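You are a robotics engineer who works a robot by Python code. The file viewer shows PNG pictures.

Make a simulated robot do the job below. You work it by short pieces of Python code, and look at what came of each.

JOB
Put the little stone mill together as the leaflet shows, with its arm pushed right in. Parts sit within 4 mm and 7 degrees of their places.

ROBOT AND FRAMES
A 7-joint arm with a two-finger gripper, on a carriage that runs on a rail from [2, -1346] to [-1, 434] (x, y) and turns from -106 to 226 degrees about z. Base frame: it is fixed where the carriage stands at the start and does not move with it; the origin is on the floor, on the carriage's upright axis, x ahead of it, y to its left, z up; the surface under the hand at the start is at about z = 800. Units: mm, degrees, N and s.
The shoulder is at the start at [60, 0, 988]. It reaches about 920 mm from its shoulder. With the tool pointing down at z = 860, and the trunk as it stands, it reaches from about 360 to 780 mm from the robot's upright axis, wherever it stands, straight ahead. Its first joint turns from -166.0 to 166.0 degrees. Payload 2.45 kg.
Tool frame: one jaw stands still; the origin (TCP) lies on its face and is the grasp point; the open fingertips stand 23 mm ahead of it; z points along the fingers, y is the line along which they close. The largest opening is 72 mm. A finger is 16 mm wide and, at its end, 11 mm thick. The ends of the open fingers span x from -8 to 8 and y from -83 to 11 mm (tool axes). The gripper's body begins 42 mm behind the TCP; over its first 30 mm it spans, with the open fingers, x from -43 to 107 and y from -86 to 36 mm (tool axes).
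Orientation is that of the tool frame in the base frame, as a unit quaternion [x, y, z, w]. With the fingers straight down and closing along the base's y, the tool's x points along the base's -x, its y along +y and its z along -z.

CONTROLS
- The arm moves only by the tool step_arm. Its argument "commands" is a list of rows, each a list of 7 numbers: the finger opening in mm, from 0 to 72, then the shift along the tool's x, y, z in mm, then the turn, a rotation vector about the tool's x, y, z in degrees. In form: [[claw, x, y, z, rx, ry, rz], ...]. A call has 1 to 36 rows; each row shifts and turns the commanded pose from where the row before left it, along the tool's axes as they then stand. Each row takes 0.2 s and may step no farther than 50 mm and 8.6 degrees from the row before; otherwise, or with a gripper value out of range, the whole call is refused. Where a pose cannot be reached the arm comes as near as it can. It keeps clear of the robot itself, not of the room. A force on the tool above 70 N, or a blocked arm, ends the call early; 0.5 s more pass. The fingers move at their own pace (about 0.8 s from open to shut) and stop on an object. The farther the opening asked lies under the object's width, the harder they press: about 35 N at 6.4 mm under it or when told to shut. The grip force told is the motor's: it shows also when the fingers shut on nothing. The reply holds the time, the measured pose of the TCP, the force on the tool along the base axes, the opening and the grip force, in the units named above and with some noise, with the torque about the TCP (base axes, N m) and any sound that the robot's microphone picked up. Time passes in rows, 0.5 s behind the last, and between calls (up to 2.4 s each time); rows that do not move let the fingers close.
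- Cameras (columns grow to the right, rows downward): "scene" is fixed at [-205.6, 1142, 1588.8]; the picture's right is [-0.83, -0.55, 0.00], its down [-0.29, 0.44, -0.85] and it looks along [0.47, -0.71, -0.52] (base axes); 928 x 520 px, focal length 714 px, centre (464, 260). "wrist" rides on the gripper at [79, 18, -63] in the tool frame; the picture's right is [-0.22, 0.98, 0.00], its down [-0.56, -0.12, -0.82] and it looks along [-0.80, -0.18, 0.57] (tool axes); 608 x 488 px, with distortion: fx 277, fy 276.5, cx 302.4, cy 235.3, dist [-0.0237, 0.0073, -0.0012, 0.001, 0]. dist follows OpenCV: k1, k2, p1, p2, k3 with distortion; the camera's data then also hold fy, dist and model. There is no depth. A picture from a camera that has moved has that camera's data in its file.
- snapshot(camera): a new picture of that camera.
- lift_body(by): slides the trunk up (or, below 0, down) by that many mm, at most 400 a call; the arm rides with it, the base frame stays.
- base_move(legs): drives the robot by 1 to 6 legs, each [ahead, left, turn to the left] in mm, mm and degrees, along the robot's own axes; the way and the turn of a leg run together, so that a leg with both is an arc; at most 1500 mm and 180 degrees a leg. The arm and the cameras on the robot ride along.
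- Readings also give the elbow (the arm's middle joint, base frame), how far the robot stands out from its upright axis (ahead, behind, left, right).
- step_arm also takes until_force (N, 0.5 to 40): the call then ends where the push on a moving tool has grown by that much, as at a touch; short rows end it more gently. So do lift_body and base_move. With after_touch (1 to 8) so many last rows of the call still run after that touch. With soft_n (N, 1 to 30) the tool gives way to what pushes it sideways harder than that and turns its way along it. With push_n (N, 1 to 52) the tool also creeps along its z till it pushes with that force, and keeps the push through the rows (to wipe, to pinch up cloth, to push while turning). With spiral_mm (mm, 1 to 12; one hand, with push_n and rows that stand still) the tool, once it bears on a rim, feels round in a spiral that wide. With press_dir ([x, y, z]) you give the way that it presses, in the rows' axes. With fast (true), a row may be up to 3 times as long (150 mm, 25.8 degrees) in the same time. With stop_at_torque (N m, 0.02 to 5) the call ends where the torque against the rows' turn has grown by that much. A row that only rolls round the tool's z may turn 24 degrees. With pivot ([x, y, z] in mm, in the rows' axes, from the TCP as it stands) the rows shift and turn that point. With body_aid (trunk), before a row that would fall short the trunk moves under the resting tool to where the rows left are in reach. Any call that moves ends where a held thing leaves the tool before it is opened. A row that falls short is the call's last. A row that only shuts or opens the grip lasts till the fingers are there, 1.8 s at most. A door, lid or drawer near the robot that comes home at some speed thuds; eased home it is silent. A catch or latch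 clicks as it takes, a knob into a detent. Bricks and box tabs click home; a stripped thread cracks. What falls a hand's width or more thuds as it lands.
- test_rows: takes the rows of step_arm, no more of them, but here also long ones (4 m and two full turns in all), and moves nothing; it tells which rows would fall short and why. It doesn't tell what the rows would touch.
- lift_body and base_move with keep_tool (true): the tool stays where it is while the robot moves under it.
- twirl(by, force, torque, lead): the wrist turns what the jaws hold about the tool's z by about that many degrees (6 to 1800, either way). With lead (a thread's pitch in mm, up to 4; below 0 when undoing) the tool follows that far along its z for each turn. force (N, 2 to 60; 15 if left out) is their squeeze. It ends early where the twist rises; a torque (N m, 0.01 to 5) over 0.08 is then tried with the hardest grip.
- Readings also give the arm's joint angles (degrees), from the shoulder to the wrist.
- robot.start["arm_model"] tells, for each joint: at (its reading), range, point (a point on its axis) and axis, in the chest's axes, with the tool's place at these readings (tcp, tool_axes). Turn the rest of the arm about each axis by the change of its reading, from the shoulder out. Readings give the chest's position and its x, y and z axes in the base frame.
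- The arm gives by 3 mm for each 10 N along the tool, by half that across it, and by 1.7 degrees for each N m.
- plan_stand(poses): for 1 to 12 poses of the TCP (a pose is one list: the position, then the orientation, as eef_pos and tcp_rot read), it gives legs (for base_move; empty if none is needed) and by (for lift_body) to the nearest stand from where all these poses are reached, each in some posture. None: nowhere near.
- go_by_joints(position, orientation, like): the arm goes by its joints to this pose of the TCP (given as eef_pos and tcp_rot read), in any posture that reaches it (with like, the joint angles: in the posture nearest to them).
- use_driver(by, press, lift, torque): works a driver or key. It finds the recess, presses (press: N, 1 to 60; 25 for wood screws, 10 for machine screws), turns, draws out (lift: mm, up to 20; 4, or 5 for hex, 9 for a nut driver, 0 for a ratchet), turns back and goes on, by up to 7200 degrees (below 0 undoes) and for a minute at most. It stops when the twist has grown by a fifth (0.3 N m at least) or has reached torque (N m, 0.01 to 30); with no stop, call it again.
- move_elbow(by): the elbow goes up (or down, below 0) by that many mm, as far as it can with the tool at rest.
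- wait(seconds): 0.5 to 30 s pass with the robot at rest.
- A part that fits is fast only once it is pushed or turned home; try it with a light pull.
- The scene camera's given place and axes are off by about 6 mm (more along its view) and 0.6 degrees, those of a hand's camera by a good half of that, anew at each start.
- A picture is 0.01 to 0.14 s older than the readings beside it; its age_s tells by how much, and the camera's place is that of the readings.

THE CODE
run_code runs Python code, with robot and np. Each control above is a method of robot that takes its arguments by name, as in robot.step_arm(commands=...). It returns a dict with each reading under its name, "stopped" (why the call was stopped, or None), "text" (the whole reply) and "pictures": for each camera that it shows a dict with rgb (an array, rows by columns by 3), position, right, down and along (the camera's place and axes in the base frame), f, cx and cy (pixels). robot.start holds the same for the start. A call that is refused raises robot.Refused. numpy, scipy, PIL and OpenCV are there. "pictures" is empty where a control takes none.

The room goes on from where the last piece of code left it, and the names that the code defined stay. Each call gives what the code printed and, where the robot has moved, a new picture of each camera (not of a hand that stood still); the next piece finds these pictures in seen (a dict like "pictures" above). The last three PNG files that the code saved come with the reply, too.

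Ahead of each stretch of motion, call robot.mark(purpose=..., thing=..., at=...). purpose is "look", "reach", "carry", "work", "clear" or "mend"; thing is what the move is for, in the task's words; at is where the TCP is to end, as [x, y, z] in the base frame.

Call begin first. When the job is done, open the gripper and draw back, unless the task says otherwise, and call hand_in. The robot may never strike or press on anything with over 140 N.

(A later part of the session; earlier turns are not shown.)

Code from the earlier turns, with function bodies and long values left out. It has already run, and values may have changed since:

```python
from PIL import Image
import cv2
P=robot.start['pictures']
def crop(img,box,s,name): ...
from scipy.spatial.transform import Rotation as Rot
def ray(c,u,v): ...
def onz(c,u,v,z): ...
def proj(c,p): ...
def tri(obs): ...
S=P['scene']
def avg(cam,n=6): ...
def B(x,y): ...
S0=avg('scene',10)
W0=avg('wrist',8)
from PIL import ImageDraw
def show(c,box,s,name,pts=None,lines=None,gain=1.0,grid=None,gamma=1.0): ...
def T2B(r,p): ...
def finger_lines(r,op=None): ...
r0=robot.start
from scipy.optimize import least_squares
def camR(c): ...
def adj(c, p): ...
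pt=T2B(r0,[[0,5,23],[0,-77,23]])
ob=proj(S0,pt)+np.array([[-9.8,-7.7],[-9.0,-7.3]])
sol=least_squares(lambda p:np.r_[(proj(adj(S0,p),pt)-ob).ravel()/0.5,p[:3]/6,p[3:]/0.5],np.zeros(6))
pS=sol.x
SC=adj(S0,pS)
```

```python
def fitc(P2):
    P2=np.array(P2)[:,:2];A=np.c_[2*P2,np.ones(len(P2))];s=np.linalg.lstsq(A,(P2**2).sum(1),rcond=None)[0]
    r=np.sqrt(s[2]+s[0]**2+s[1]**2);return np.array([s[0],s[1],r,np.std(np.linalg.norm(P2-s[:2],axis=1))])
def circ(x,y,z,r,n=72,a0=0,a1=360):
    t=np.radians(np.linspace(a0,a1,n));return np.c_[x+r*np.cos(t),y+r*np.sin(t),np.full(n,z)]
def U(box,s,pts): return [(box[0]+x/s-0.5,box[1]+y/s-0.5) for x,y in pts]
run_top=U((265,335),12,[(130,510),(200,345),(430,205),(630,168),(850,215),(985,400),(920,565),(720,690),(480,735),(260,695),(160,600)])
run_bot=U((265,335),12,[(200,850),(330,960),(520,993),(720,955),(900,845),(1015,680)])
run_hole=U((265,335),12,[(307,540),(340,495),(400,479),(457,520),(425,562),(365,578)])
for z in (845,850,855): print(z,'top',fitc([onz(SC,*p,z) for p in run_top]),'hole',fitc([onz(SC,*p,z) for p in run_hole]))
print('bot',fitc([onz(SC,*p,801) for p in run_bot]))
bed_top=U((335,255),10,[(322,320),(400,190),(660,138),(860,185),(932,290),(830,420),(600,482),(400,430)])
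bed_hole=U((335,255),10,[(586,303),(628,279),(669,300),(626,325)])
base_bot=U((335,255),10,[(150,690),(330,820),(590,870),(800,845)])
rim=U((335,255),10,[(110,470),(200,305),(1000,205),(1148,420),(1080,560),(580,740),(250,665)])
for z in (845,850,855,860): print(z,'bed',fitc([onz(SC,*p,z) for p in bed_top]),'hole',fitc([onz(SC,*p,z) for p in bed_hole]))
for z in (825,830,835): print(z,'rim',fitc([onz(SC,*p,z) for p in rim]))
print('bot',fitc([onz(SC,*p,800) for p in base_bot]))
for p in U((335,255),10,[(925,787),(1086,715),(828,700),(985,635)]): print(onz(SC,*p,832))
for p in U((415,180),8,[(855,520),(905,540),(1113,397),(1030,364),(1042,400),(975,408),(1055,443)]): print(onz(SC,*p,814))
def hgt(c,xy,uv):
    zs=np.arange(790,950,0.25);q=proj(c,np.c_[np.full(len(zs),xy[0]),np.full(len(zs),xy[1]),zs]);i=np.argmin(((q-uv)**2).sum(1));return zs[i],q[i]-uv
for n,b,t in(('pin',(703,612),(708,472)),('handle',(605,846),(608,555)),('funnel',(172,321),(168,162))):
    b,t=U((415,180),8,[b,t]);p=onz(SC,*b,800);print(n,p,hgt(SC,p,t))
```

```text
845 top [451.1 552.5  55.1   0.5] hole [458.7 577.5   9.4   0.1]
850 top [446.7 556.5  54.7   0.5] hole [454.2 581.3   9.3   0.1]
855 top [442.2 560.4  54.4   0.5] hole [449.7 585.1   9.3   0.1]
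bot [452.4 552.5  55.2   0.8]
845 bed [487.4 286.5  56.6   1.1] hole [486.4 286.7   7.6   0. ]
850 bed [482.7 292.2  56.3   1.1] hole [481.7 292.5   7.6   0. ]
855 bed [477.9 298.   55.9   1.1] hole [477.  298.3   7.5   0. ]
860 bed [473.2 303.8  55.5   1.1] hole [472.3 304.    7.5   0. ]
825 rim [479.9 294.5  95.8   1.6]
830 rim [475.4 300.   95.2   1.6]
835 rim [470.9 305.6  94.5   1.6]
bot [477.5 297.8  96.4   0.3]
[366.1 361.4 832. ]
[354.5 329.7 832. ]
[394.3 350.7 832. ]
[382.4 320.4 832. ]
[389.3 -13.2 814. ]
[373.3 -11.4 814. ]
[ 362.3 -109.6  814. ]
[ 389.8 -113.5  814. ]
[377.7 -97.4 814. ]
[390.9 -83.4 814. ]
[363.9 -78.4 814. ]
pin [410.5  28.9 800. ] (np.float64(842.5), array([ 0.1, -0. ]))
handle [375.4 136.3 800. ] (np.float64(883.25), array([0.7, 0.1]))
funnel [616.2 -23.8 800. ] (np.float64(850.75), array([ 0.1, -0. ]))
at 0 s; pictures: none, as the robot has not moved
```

```python
from scipy.spatial.transform import Slerp
def Rpsi(psi,tilt_x=0,tilt_y=0):
    a=np.radians(psi); y=np.array([np.cos(a),np.sin(a),0]); z=np.array([0,0,-1.]); x=np.cross(y,z)
    return Rot.from_matrix(np.stack([x,y,z],1))*Rot.from_rotvec(np.radians([tilt_x,tilt_y,0]))
cur={'p':np.array(r0['eef_pos'],float),'R':Rot.from_quat(r0['tcp_rot']),'g':72.0}
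last=r0
def brief(r):
    R=Rot.from_quat(r['tcp_rot']).as_matrix()
    print('t',r['time'],'pos',r['eef_pos'],'psi %.1f'%(np.degrees(np.arctan2(R[1,1],R[0,1]))%360),'z',np.round(R[:,2],3).tolist(),'F',r['contact_force'],'M',r['moment'],'op',r['opening'],'ff',r['finger_force'],'stop',r['stopped'])
    for l in r['text'].split('\n'):
        if not l.startswith(('time','eef_pos','tcp_rot','contact_force','moment','opening','finger_force','elbow','trunk','robot x','stands','chest')): print('   ',l)
def path_rows(wps,g=None,v=40,w=7.5,blend=25,nmin=2):
    # wps: list of (p,R); a smooth path with rounded corners and eased ends
    Ps=[cur['p']]+[np.array(p,float) for p,_ in wps]; Rs=[cur['R']]
    for _,R in wps: Rs.append(R if R is not None else Rs[-1])
    seg=[max(np.linalg.norm(Ps[i+1]-Ps[i])/v,np.degrees((Rs[i].inv()*Rs[i+1]).magnitude())/w,1e-3) for i in range(len(wps))]
    s=np.r_[0,np.cumsum(seg)]; L=s[-1]; Ps=np.array(Ps); sl=Slerp(s,Rot.concatenate(Rs))
    def pos(t):
        h=min(blend/v,t,L-t); ts=np.linspace(t-h,t+h,11)
        return np.array([np.interp(ts,s,Ps[:,k]).mean() for k in range(3)])
    n=nmin
    while True:
        vel=np.array([min(1,(i+0.6)/2.2,(n-i-0.4)/2.6) for i in range(n)])
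        if vel.sum()>=L: break
        n+=1
    ts=np.clip(np.cumsum(vel)/vel.sum()*L,0,L)
    rows=[];p=cur['p'];R=cur['R'];g=cur['g'] if g is None else g
    for t in ts:
        q=pos(t);Q=sl(t)
        rows.append([float(g)]+R.inv().apply(q-p).tolist()+np.degrees((R.inv()*Q).as_rotvec()).tolist());p,R=q,Q
    return rows,p,R,g
def go(wps,g=None,v=40,w=7.5,blend=25,nmin=2,hold=0,**kw):
    global last
    rows,p,R,g=path_rows(wps,g,v,w,blend,nmin)
    rows+=[[g,0,0,0,0,0,0]]*hold
    r=robot.step_arm(commands=rows,**kw); last=r
    if r['stopped']: cur.update(p=np.array(r['eef_pos'],float),R=Rot.from_quat(r['tcp_rot']),g=g)
    else: cur.update(p=p,R=R,g=g)
    brief(r); return r
def test(wps,**k):
    rows,*_=path_rows(wps,**k); print(len(rows),robot.test_rows(commands=rows)['text'])
V={}
def look(name,n=6):
    ims={'scene':[],'wrist':[]};ps=[];qs=[];ops=[];cs={}
    for cam in ims:
        for i in range(n):
            r=robot.snapshot(camera=cam);c=r['pictures'][cam];ims[cam].append(c['rgb'].astype(float));cs.setdefault(cam,[]).append(c)
            if 'eef_pos' in r: ps.append(r['eef_pos']);qs.append(r['tcp_rot']);ops.append(r['opening'])
    o={}
    for cam in ims:
        c=dict(cs[cam][-1]);c['rgb']=np.clip(np.mean(ims[cam],0)+.5,0,255).astype(np.uint8)
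        for k in('position','right','down','along'): c[k]=np.mean([x[k] for x in cs[cam]],0)
        o[cam]=c
    if not ps: ps=[last['eef_pos']];qs=[last['tcp_rot']];ops=[last['opening']]
    o['eef_pos']=np.mean(ps,0);o['tcp_rot']=Rot.from_quat(qs).mean().as_quat();o['opening']=float(np.mean(ops));o['sd']=np.std(ps,0)
    V[name]=o;return o
np.set_printoptions(precision=2,suppress=True)
o=look('v0');print(o['eef_pos'],o['sd'],o['tcp_rot'],o['wrist']['position'])
wp=[([403,0,965],Rpsi(180))]
test(wp)
robot.mark(purpose='reach',thing='the steel pin',at=[404,29,851])
r=go(wp,g=36)
o=look('v1');print(o['eef_pos'],o['sd'],o['wrist']['position'])
show(o['wrist'],(0,0,608,320),2.5,'a.png',gain=1.8,grid=50)
```

```text
[ 464.5  -70.1 1103.5] [0. 0. 0.] [0. 1. 0. 0.] [ 386.   -52.9 1167.5]
15 every row is in reach
t 3.5 pos [403.7, 0.4, 964.5] psi 180.0 z [0.001, -0.001, -1.0] F [-0.8, -0.7, 0.8] M [-0.01, 0.05, -0.02] op 36.2 ff 0.1 stop None
    joint angles: [19.5, 11.7, 22.1, 131.3, -18.7, 44.3, -93.6]
    joints allow a turn about the tool's z of: [360.0, -120.0]
[403.7   0.4 964.5] [0. 0. 0.] [ 385.3  -78.4 1029.4]
at 4 s; pictures: scene, wrist, a.png
```

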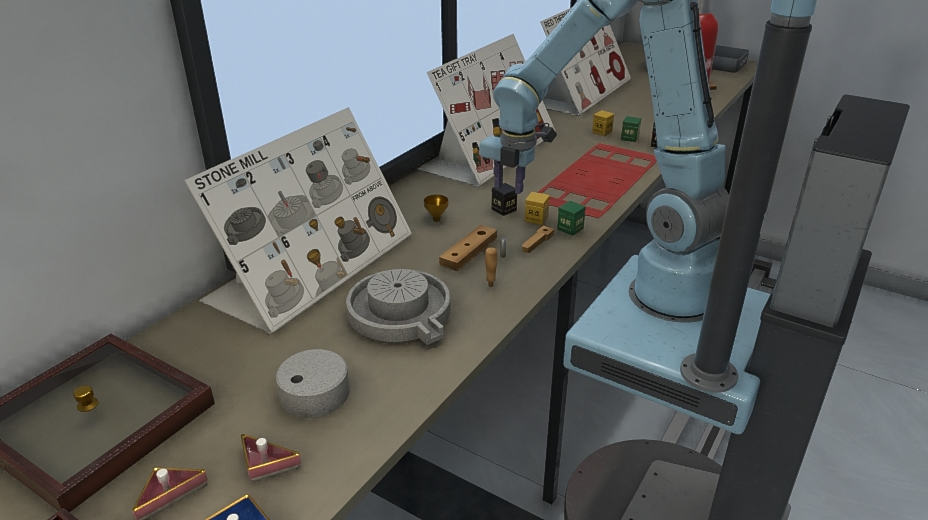

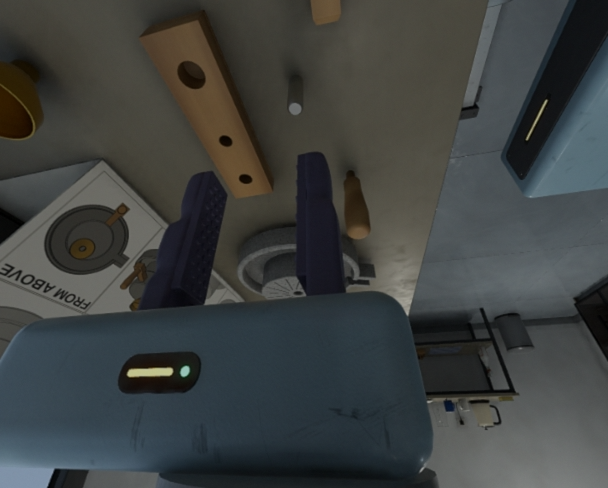

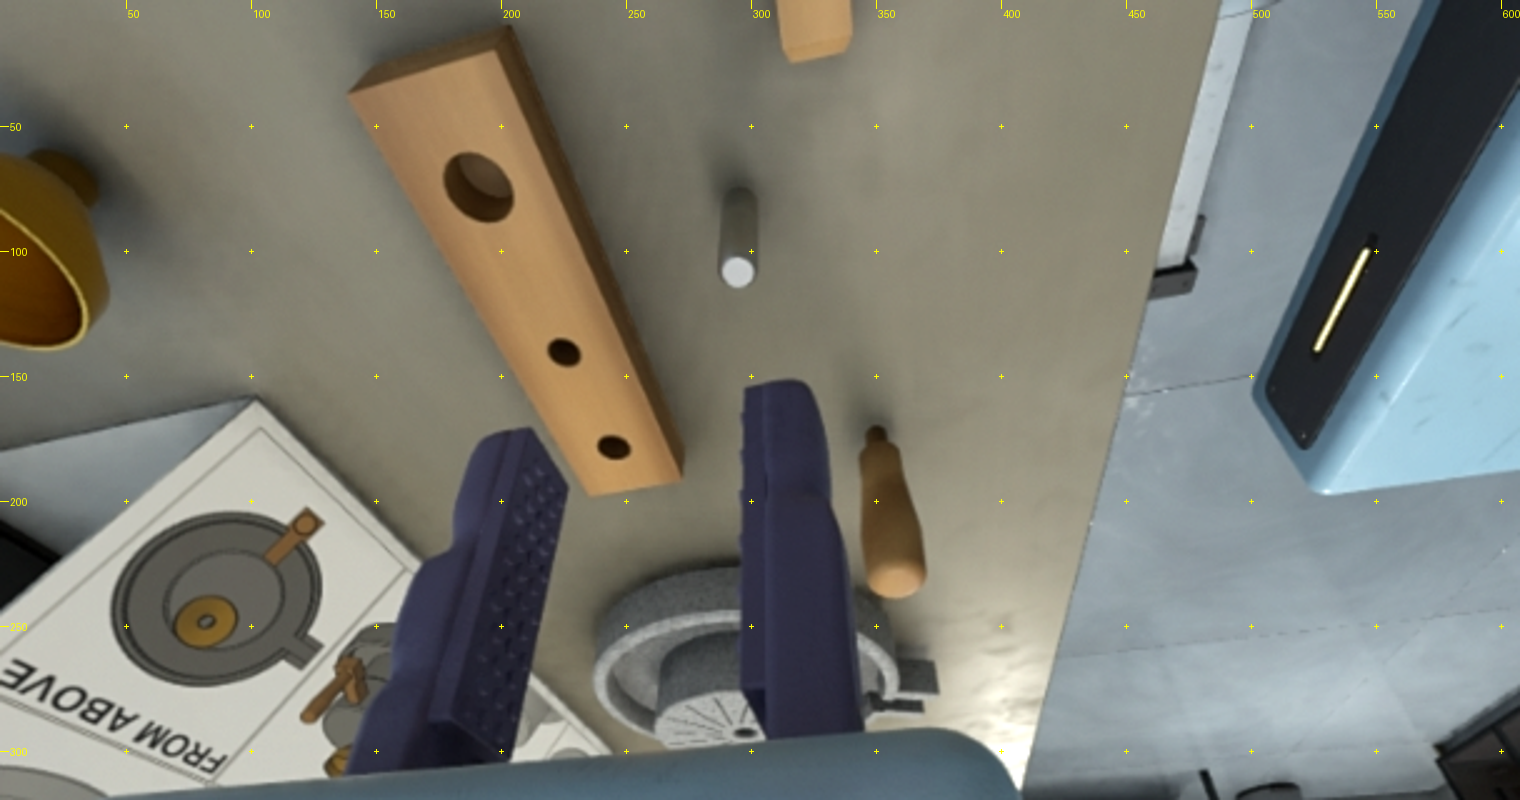

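```python
r=robot.snapshot(camera='wrist');print(r['text'],r.keys());print({k:np.round(v,4).tolist() for k,v in r['pictures']['wrist'].items() if k in('position','right','down','along')})
r=robot.snapshot(camera='wrist');print({k:np.round(v,4).tolist() for k,v in r['pictures']['wrist'].items() if k in('position','right','down','along')})
c=V['v1']['wrist']
show(c,(90,0,320,210),6,'a.png',gain=2,grid=10)
show(c,(220,140,390,310),7,'b.png',gain=2,grid=10)
show(V['v0']['wrist'],(200,0,460,170),6,'c.png',gain=2.5,grid=10)
```

```text
taken dict_keys(['stopped', 'text', 'taken', 'pictures'])
{'position': [385.3, -78.4, 1029.4], 'right': [-0.9762, 0.2171, 0.0007], 'down': [0.1257, 0.5624, 0.8173], 'along': [0.1771, 0.7978, -0.5763]}
{'position': [385.3, -78.4, 1029.4], 'right': [-0.9762, 0.2171, 0.0007], 'down': [0.1257, 0.5624, 0.8173], 'along': [0.1771, 0.7978, -0.5763]}
at 4 s; pictures: a.png, b.png, c.png
```

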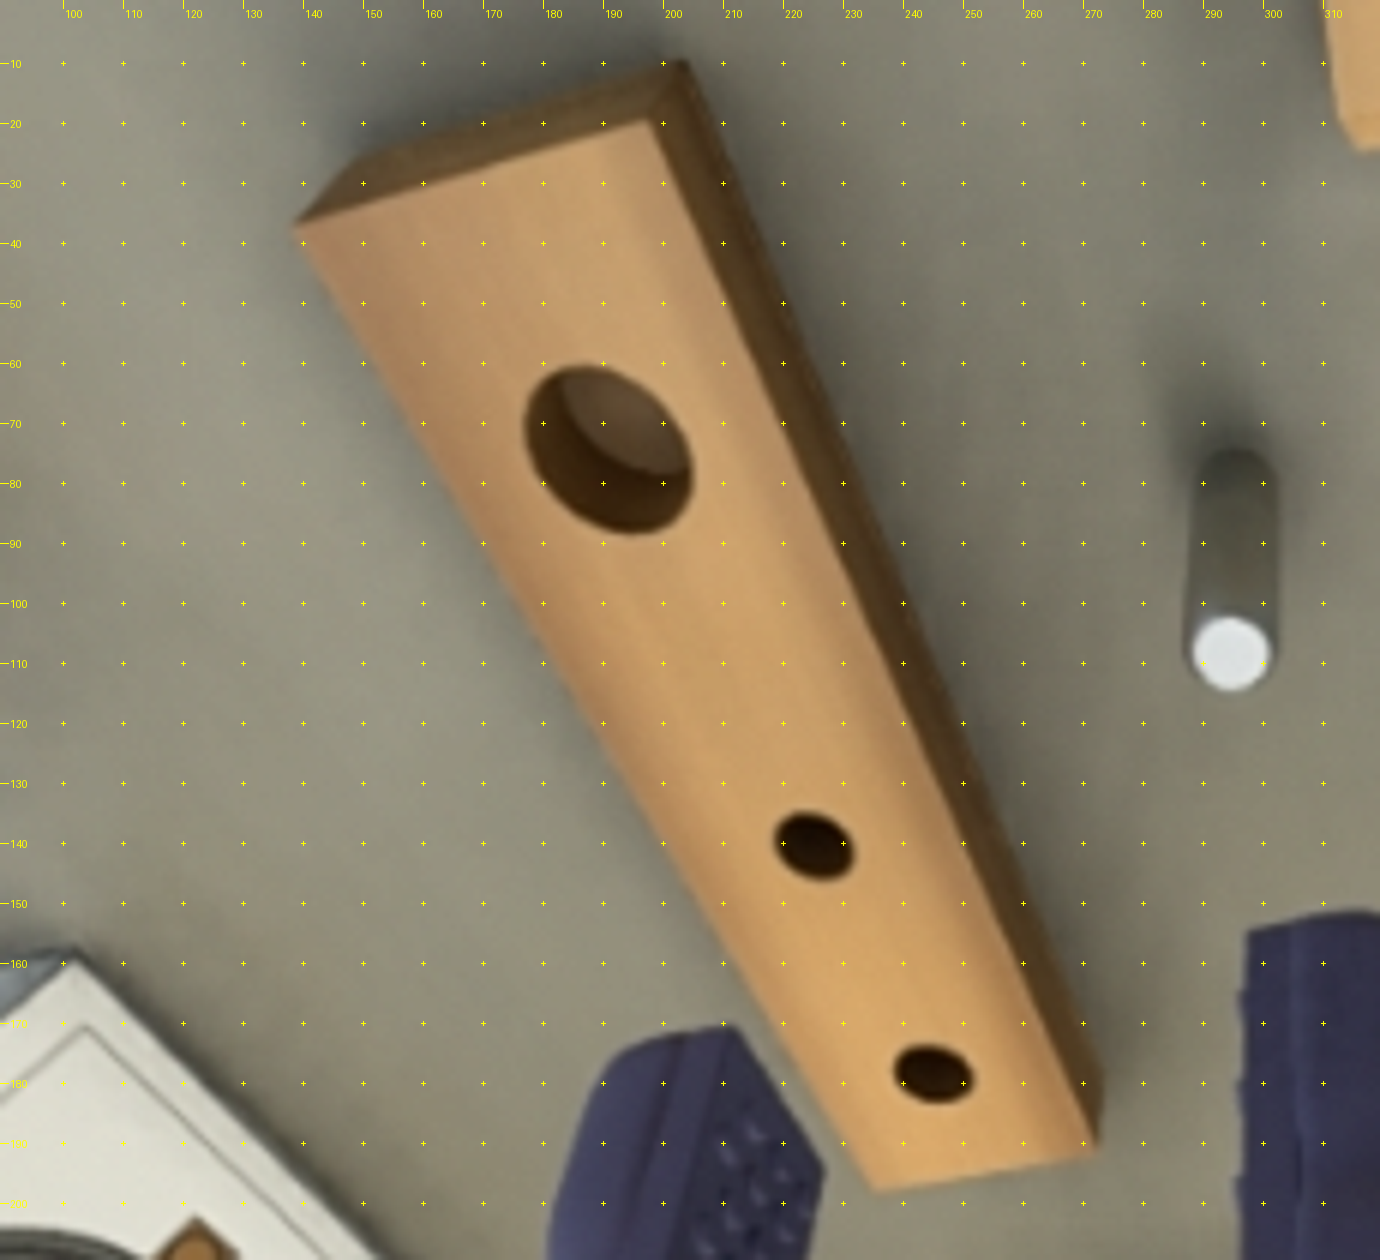

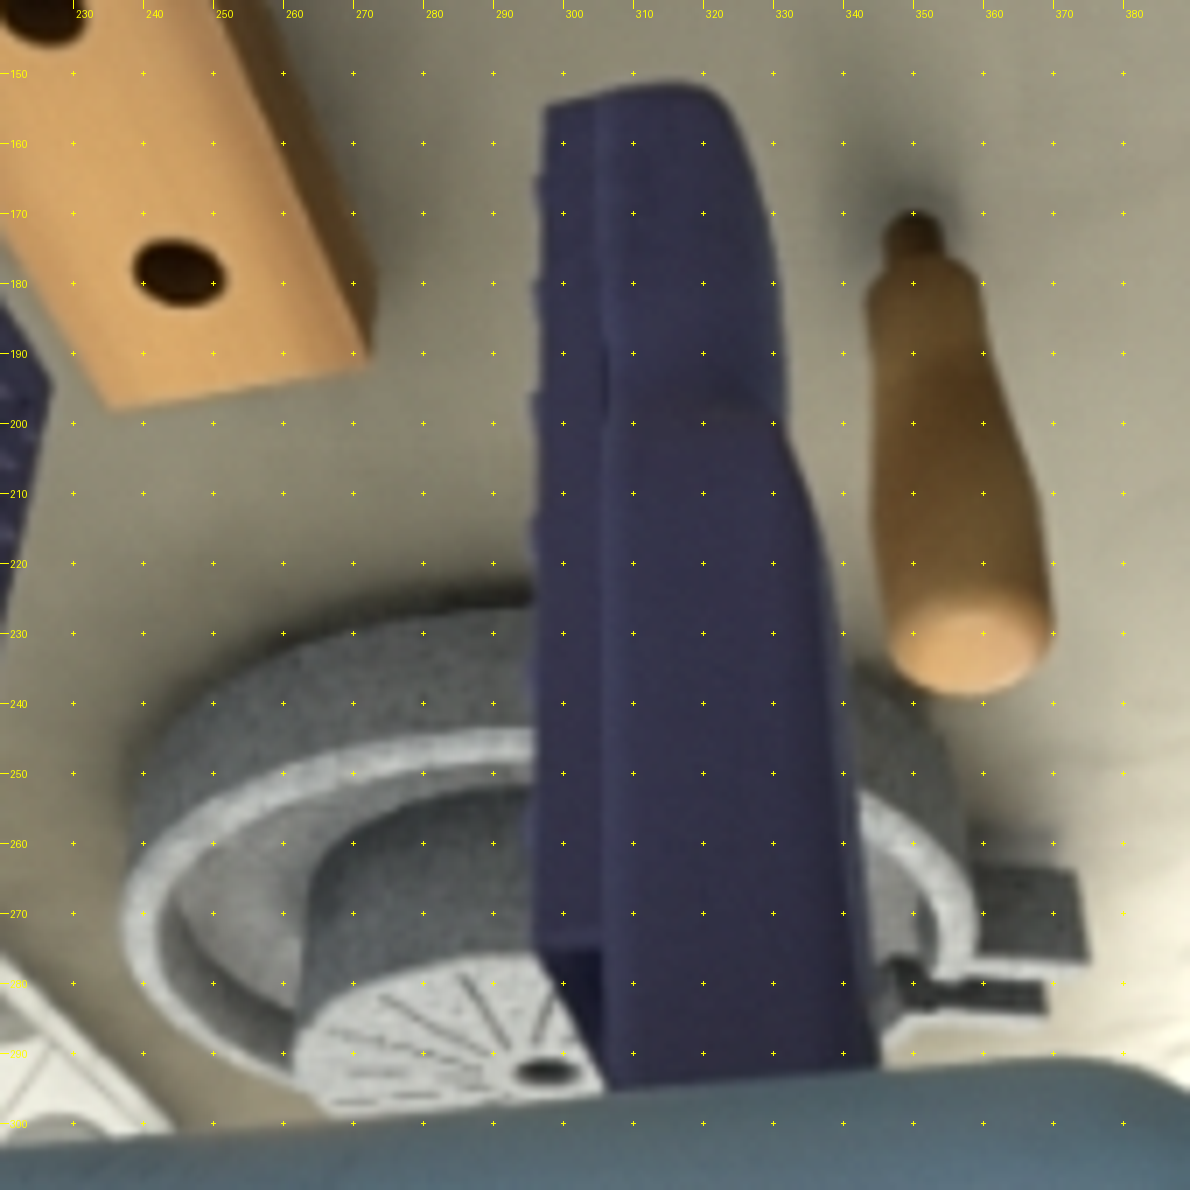

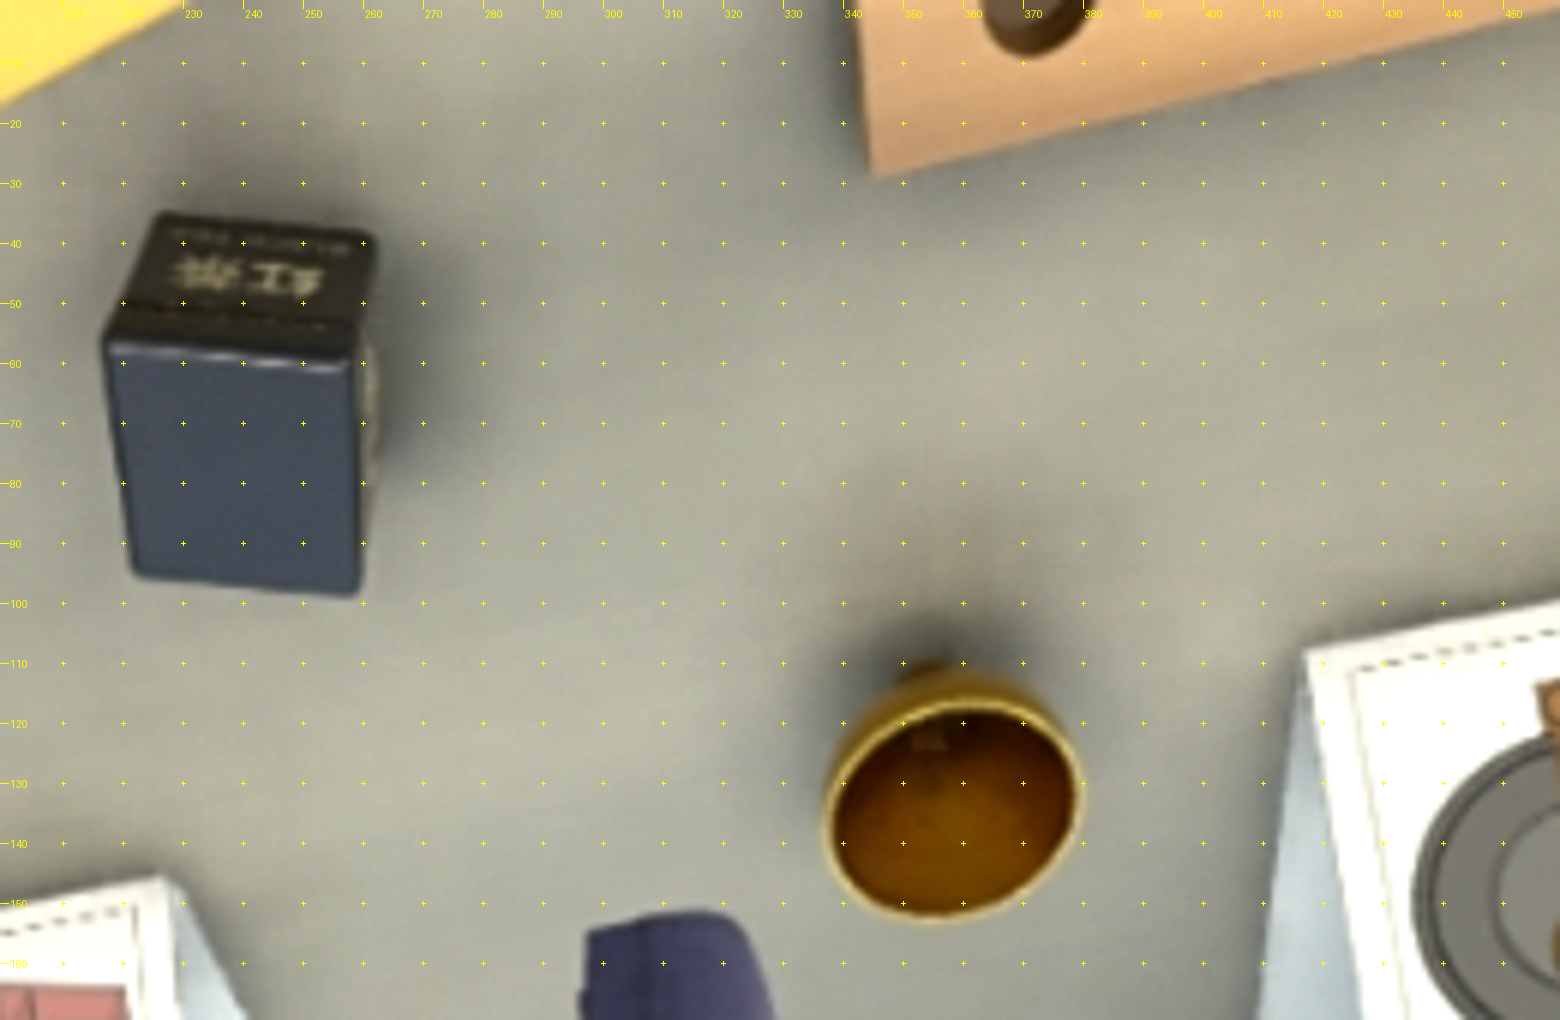

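```python
show(adj(V['v1']['scene'],pS),(470,120,560,220),12,'a.png',lines=finger_lines(V['v1']),grid=10,gain=1.5)
show(S0,(390,170,530,295),10,'b.png',grid=10,gain=1.4)
show(V['v1']['wrist'],(30,190,150,290),10,'c.png',gain=2,grid=10)
```

```text
at 4 s; pictures: a.png, b.png, c.png
```

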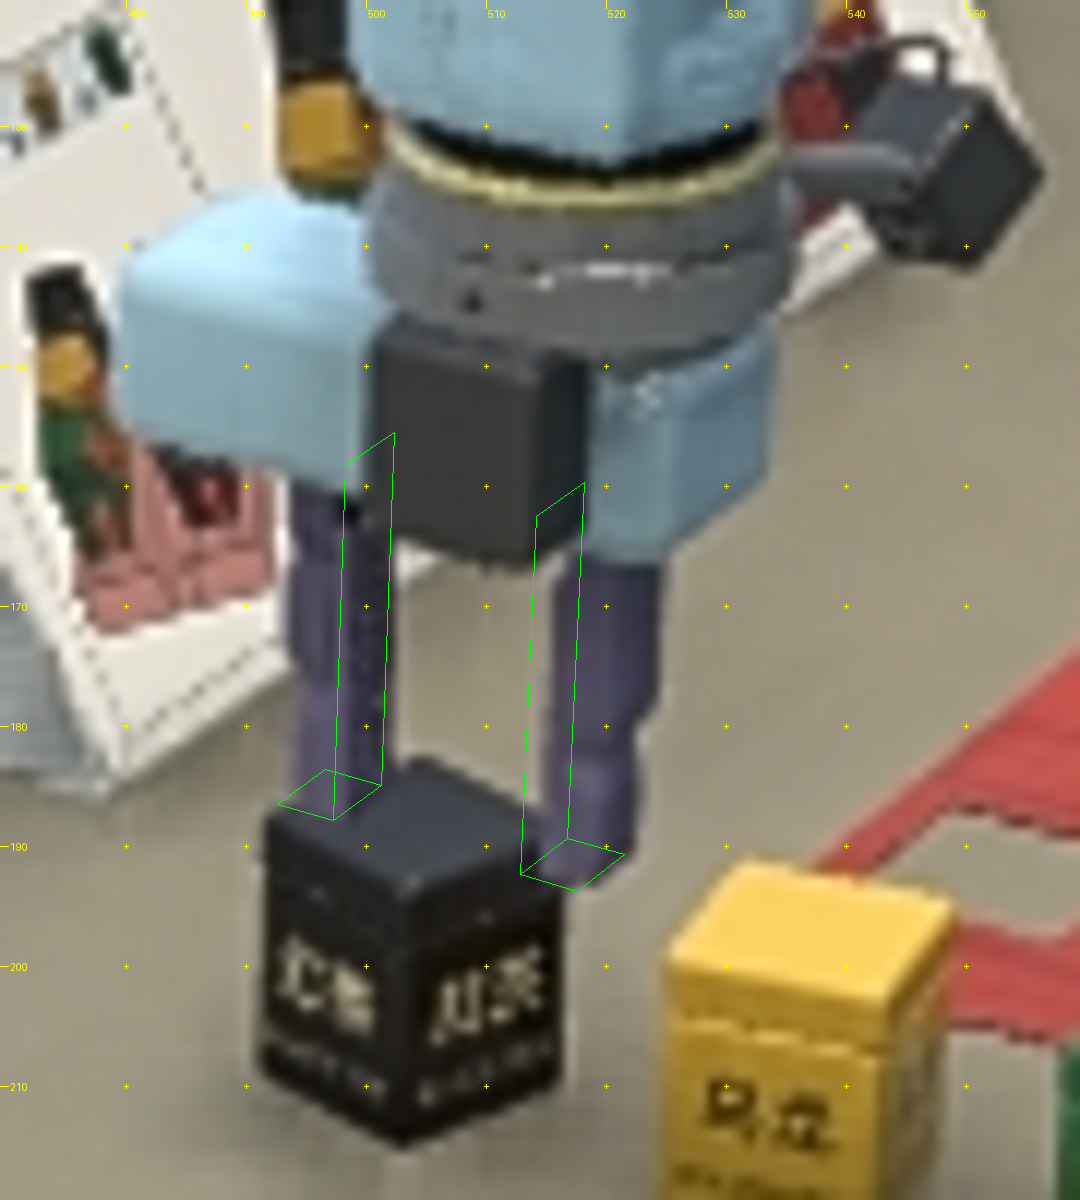

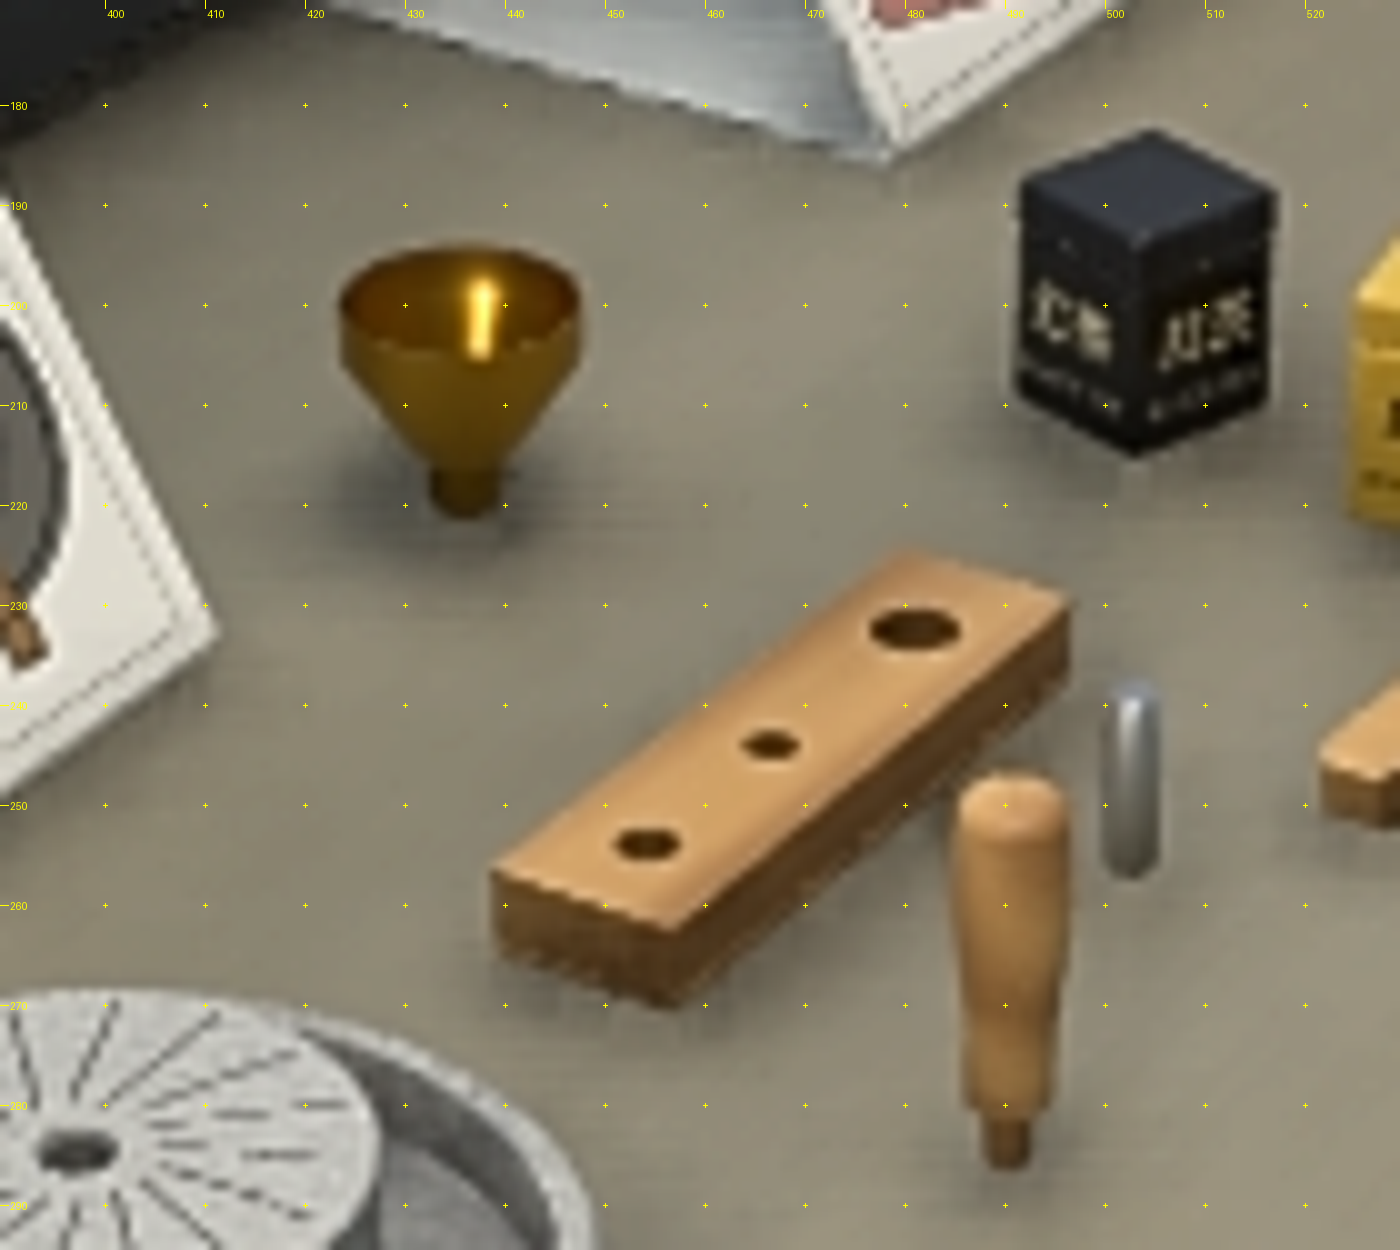

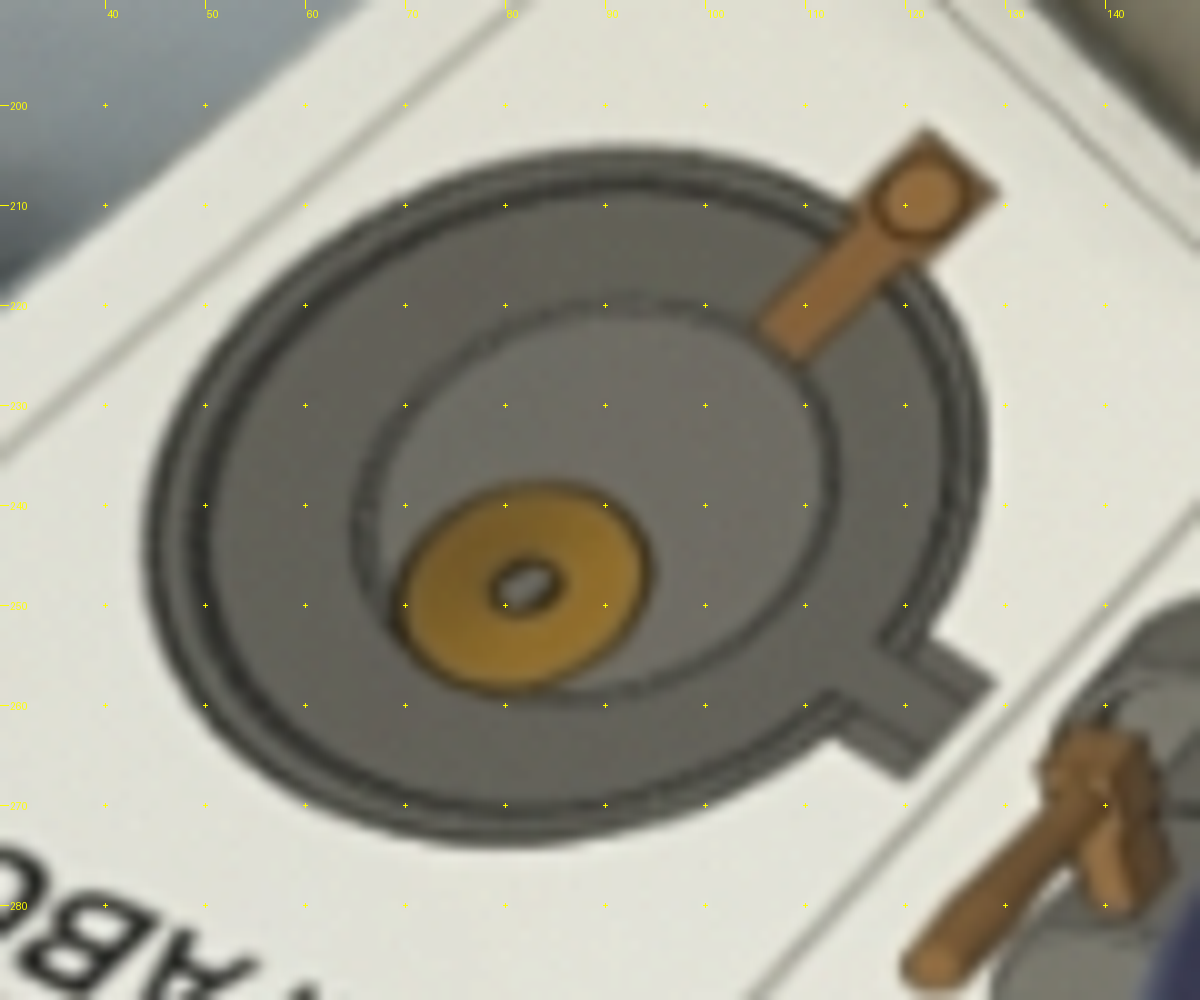

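```python
def mount(o):
    R=Rot.from_quat(o['tcp_rot']);c=o['wrist']
    return R.inv().apply(c['position']-o['eef_pos']),R.inv()*Rot.from_matrix(camR(c))
for k in V: m=mount(V[k]);print(k,m[0],np.round(m[1].as_matrix().T,4).tolist())
M0p=np.array([78.8,17.8,-63.4]);M0R=Rot.concatenate([mount(V[k])[1] for k in V]).mean()
OBS={}
def add(view,box,s,**pts):
    for n,p in pts.items(): OBS[(view,n)]=np.array(U(box,s,[p])[0])
add('S',(390,170),10,h1=(915,629),h2=(770,744.5),h3=(647,844),rA=(905,546),rB=(1073,597),rC=(672,931),rD=(488,869),pin=(1134,692),fun=(460,301),lf=(221,632),lfi=(187,618),tea=(1148,187),teab=(1135,459),lf2=(893,156),htop=(1012,800))
add('S',(335,255),10,bed=(627.5,302),sp1=(1087,716))
add('v1',(90,0),6,h1=(609,451),h2=(814.5,846),h3=(933.5,1073.5),rA=(291,227),rB=(648,118),rC=(1097,1152),rD=(874,1193),pin=(1231,653.5),lf=(75,957),lfi=(85,1025))
add('v1',(220,140),7,bed=(548,1072),sp1=(1092,964),htop=(968,655))
add('v0',(200,0),6,rA=(872,180),fun=(953,812),lf=(1303,650),lfi=(1351,671),tea=(235,474),teab=(376,234),lf2=(166,875))
# pad corners in the wrist picture: (sign of x, opening, pixel)
FOBS=[(-1,0,U((220,140),7,[(546,105)])[0]),(-1,36.1,U((90,0),6,[(735,1024)])[0]),(1,36.1,U((90,0),6,[(827,1168)])[0]),(-1,72,U((20,160),6,[(723,146)])[0]),(1,72,U((20,160),6,[(845,276)])[0])]
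# tool points in the scene picture
SOBS=[('v0',[0,5,23],ob[0]),('v0',[0,-77,23],ob[1])]
for tp,d in(([0,5,23],[1.3,0.3]),([0,-41,23],[1.3,0.3])): SOBS.append(('v1',tp,proj(SC,T2B(V['v1'],tp))[0]+d))
def toolpose(o):
    c=o['wrist'];Rc=Rot.from_matrix(camR(c))*M0R.inv();R=Rot.concatenate([Rc,Rot.from_quat(o['tcp_rot'])]).mean()
    return (np.array(o['eef_pos'])+c['position']-R.apply(M0p))/2,R
def toolcam(pW):
    c=dict(W0);c['position']=M0p;c['right'],c['down'],c['along']=M0R.as_matrix().T;return adj(c,pW)
def worldcam(tc,p,R,rgb=None):
    c=dict(tc);c['position']=p+R.apply(tc['position'])
    for k in('right','down','along'):c[k]=R.apply(np.array(tc[k]))
    if rgb is not None:c['rgb']=rgb
    return c
SIG=dict(lf=1,lfi=.7,tea=.7,teab=1,lf2=1,htop=1.5,sp1=.7)
PLANES=[['h1','h2','h3','rA','rB','rC','rD']]
LM={};DV={}
def BA(verbose=True):
    global pS,pW,SC,TC,fing
    names=sorted({n for _,n in OBS if sum(1 for _,m in OBS if m==n)>1});views=sorted({v for v,_ in OBS if v!='S'}|{v for v,_,_ in SOBS})
    TP={v:toolpose(V[v]) for v in views}
    X0=[tri([(SC if v=='S' else V[v]['wrist'],*uv) for (v,m),uv in OBS.items() if m==n])[0] for n in names]
    nv=len(views)
    def un(x): return x[:6],x[6:12],x[12:15],dict(zip(views,x[15:15+6*nv].reshape(-1,6))),dict(zip(names,x[15+6*nv:].reshape(-1,3)))
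    def res(x,rep=False):
        a,b,f,dv,L=un(x);cams={'S':adj(S0,a)};tc=toolcam(b);tp={}
        for v in views:
            tp[v]=(TP[v][0]+dv[v][:3],Rot.from_rotvec(np.radians(dv[v][3:]))*TP[v][1]);cams[v]=worldcam(tc,*tp[v])
        out=[a[:3]/[5,5,9],a[3:]/.5,b[:3]/3,b[3:]/.35,(f-[8,23,0])/[.3,.3,.25]]+[np.r_[d[:3]/.35,d[3:]/.07] for d in dv.values()]
        for (v,n),uv in OBS.items():
            if n in L:
                e=proj(cams[v],L[n])[0]-uv;out.append(e/SIG.get(n,.35))
                if rep and np.abs(e).max()>.6:print('  res',v,n,e)
        for sx,op,uv in FOBS:
            e=proj(tc,[sx*f[0],-op+(f[2] if op==0 else -f[2]),f[1]])[0]-uv;out.append(e/.5)
            if rep and np.abs(e).max()>.6:print('  fing',op,e)
        for v,q,uv in SOBS:
            e=proj(cams['S'],tp[v][0]+tp[v][1].apply(q))[0]-uv;out.append(e/.5)
            if rep and np.abs(e).max()>.6:print('  sfing',v,e)
        for pl in PLANES:
            z=np.array([L[n][2] for n in pl if n in L]);out.append((z-z.mean())/.15)
        return np.concatenate(out)
    s=least_squares(res,np.r_[pS,np.zeros(6),8,23,0,np.zeros(6*nv),np.ravel(X0)],loss='soft_l1',f_scale=2)
    pS,pW,fing,dv,L=un(s.x);SC=adj(S0,pS);TC=toolcam(pW);LM.update(L);DV.update(dv)
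    sd=un(np.sqrt(np.diag(np.linalg.inv(s.jac.T@s.jac))))
    res(s.x,True);print('cost',s.cost,'pS',pS,'pW',pW,'sd',sd[1],'fing',fing)
    if verbose:
        for v in views:print(v,dv[v])
        for n in names:print(n,L[n],sd[4][n])
def vpose(v):
    p,R=toolpose(V[v]);d=DV.get(v,np.zeros(6));return p+d[:3],Rot.from_rotvec(np.radians(d[3:]))*R
def WC(v): return worldcam(TC,*vpose(v),rgb=V[v]['wrist']['rgb'])
def SCv(v): return adj(V[v]['scene'],pS)
BA()
```

```text
v0 [ 78.5  17.2 -64. ] [[-0.2176, 0.976, -0.0012], [-0.5592, -0.1257, -0.8195], [-0.8, -0.1777, 0.5731]]
v1 [ 78.89  18.31 -64.81] [[-0.2171, 0.9761, -0.0024], [-0.5613, -0.1268, -0.8179], [-0.7987, -0.1763, 0.5754]]
  sfing v0 [0.65 0.31]
cost 108.88778692087513 pS [ 2.94  0.45  4.07 -0.48  0.52  0.54] pW [ 0.52  4.62 -1.48  0.33  0.06  0.05] sd [0.42 0.43 0.68 0.15 0.18 0.12] fing [-7.4  23.01  0.57]
v0 [ 0.04  0.16 -0.    0.02  0.01 -0.  ]
v1 [-0.03 -0.14  0.01 -0.   -0.01 -0.01]
bed [476.72 302.89 861.63] [1.16 1.91 1.17]
fun [620.69 -26.97 850.74] [1.26 0.88 1.49]
h1 [485.51  -1.51 820.56] [0.6  0.58 1.06]
h2 [485.5   56.41 820.57] [0.67 0.8  1.06]
h3 [485.45 103.18 820.57] [0.75 1.02 1.06]
htop [380.01 136.89 882.92] [1.43 2.91 2.08]
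lf [627.41  58.35 804.87] [1.9  1.35 2.17]
lf2 [ 630.03 -227.43  801.3 ] [3.45 3.33 4.52]
lfi [630.16  67.26 811.9 ] [1.55 1.2  1.73]
pin [414.31  28.8  842.17] [0.51 0.73 1.11]
rA [507.32 -31.04 820.58] [0.61 0.53 1.06]
rB [463.57 -31.12 820.57] [0.51 0.49 1.06]
rC [463.73 127.56 820.55] [0.76 1.14 1.06]
rD [507.55 128.66 820.57] [0.85 1.16 1.06]
sp1 [357.9  331.19 834.95] [1.51 2.43 1.46]
tea [ 516.01 -151.97  855.01] [1.38 1.38 2.59]
teab [ 501.99 -124.6   800.77] [1.56 1.58 3.45]
at 4 s; pictures: none, as the robot has not moved
```

```python
FOBS=[(-a,b,c) for a,b,c in FOBS]
BA()
print(TC['position'])
c=WC('v1');p=LM['pin']
show(c,(270,60,320,125),14,'a.png',gain=2,lines=[circ(p[0],p[1],p[2],5),circ(p[0],p[1],p[2]-1.5,6),circ(p[0],p[1],802,6)])
```

```text
sfing v0 [0.66 0.34]
cost 10.623230071984919 pS [ 3.4   0.97  3.71 -0.46  0.5   0.53] pW [ 0.46  4.44 -1.87  0.25  0.12  0.01] sd [0.42 0.43 0.67 0.14 0.18 0.12] fing [ 7.6  23.02  0.63]
v0 [ 0.04  0.14  0.    0.02  0.01 -0.  ]
v1 [-0.03 -0.13  0.   -0.   -0.01 -0.01]
bed [476.35 303.36 861.93] [1.16 1.91 1.16]
fun [620.7  -26.76 850.94] [1.26 0.88 1.48]
h1 [485.5   -1.48 820.65] [0.6  0.58 1.06]
h2 [485.45  56.51 820.66] [0.67 0.8  1.05]
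h3 [485.36 103.36 820.65] [0.75 1.02 1.05]
htop [379.75 137.06 882.98] [1.43 2.92 2.08]
lf [627.35  58.59 805.09] [1.9  1.35 2.16]
lf2 [ 630.35 -227.35  801.51] [3.45 3.33 4.51]
lfi [630.09  67.5  812.12] [1.55 1.2  1.73]
pin [414.24  28.79 842.16] [0.51 0.73 1.11]
rA [507.34 -31.01 820.67] [0.61 0.52 1.06]
rB [463.58 -31.14 820.66] [0.51 0.49 1.06]
rC [463.59 127.77 820.64] [0.76 1.14 1.05]
rD [507.45 128.91 820.66] [0.85 1.15 1.05]
sp1 [357.4  331.65 835.23] [1.51 2.43 1.46]
tea [ 516.16 -151.97  855.08] [1.39 1.38 2.59]
teab [ 502.15 -124.63  800.81] [1.56 1.58 3.44]
[ 77.71  18.02 -68.11]
at 4 s; pictures: a.png
```

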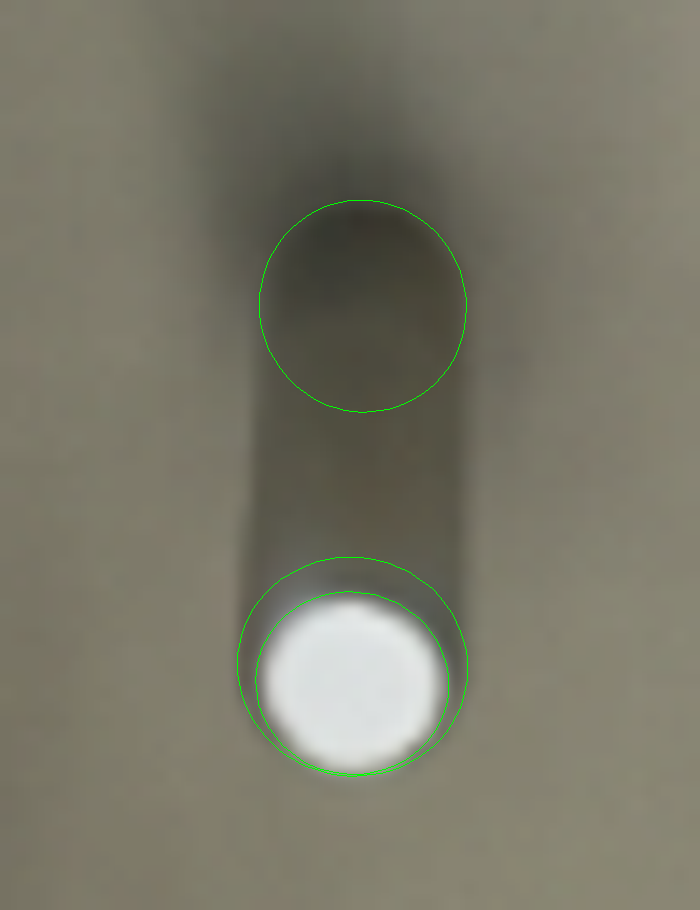

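```python
robot.mark(purpose='reach',thing='the steel pin',at=[407,29,851])
r=go([([406.3,28.8,900],None),([406.3,28.8,872],None)],v=30)
o=look('v2');print(mount(o)[0])
c=WC('v2');p=LM['pin']
show(c,(60,0,420,260),4,'a.png',gain=2,lines=[circ(p[0],p[1],p[2],4.5),circ(p[0],p[1],802,6)],pts=[LM[k] for k in('h1','h2','h3','rC','rD','rB')])
show(c,(240,80,340,180),12,'b.png',gain=2,lines=[circ(p[0],p[1],p[2],4.5),circ(p[0],p[1],802,6)])
show(SCv('v2'),(470,180,560,280),12,'c.png',lines=finger_lines(V['v2']),gain=1.5)
```

```text
t 5.1 pos [407.1, 29.5, 871.3] psi 180.0 z [-0.001, -0.001, -1.0] F [0.0, -0.3, -0.8] M [0.02, 0.02, 0.0] op 36.2 ff 0.0 stop None
    joint angles: [8.4, 24.6, 15.9, 135.8, -24.6, 24.9, -73.0]
    joints allow a turn about the tool's z of: [360.0, -130.0]
[ 79.69  17.19 -65.56]
at 5 s; pictures: scene, wrist, a.png, b.png, c.png
```

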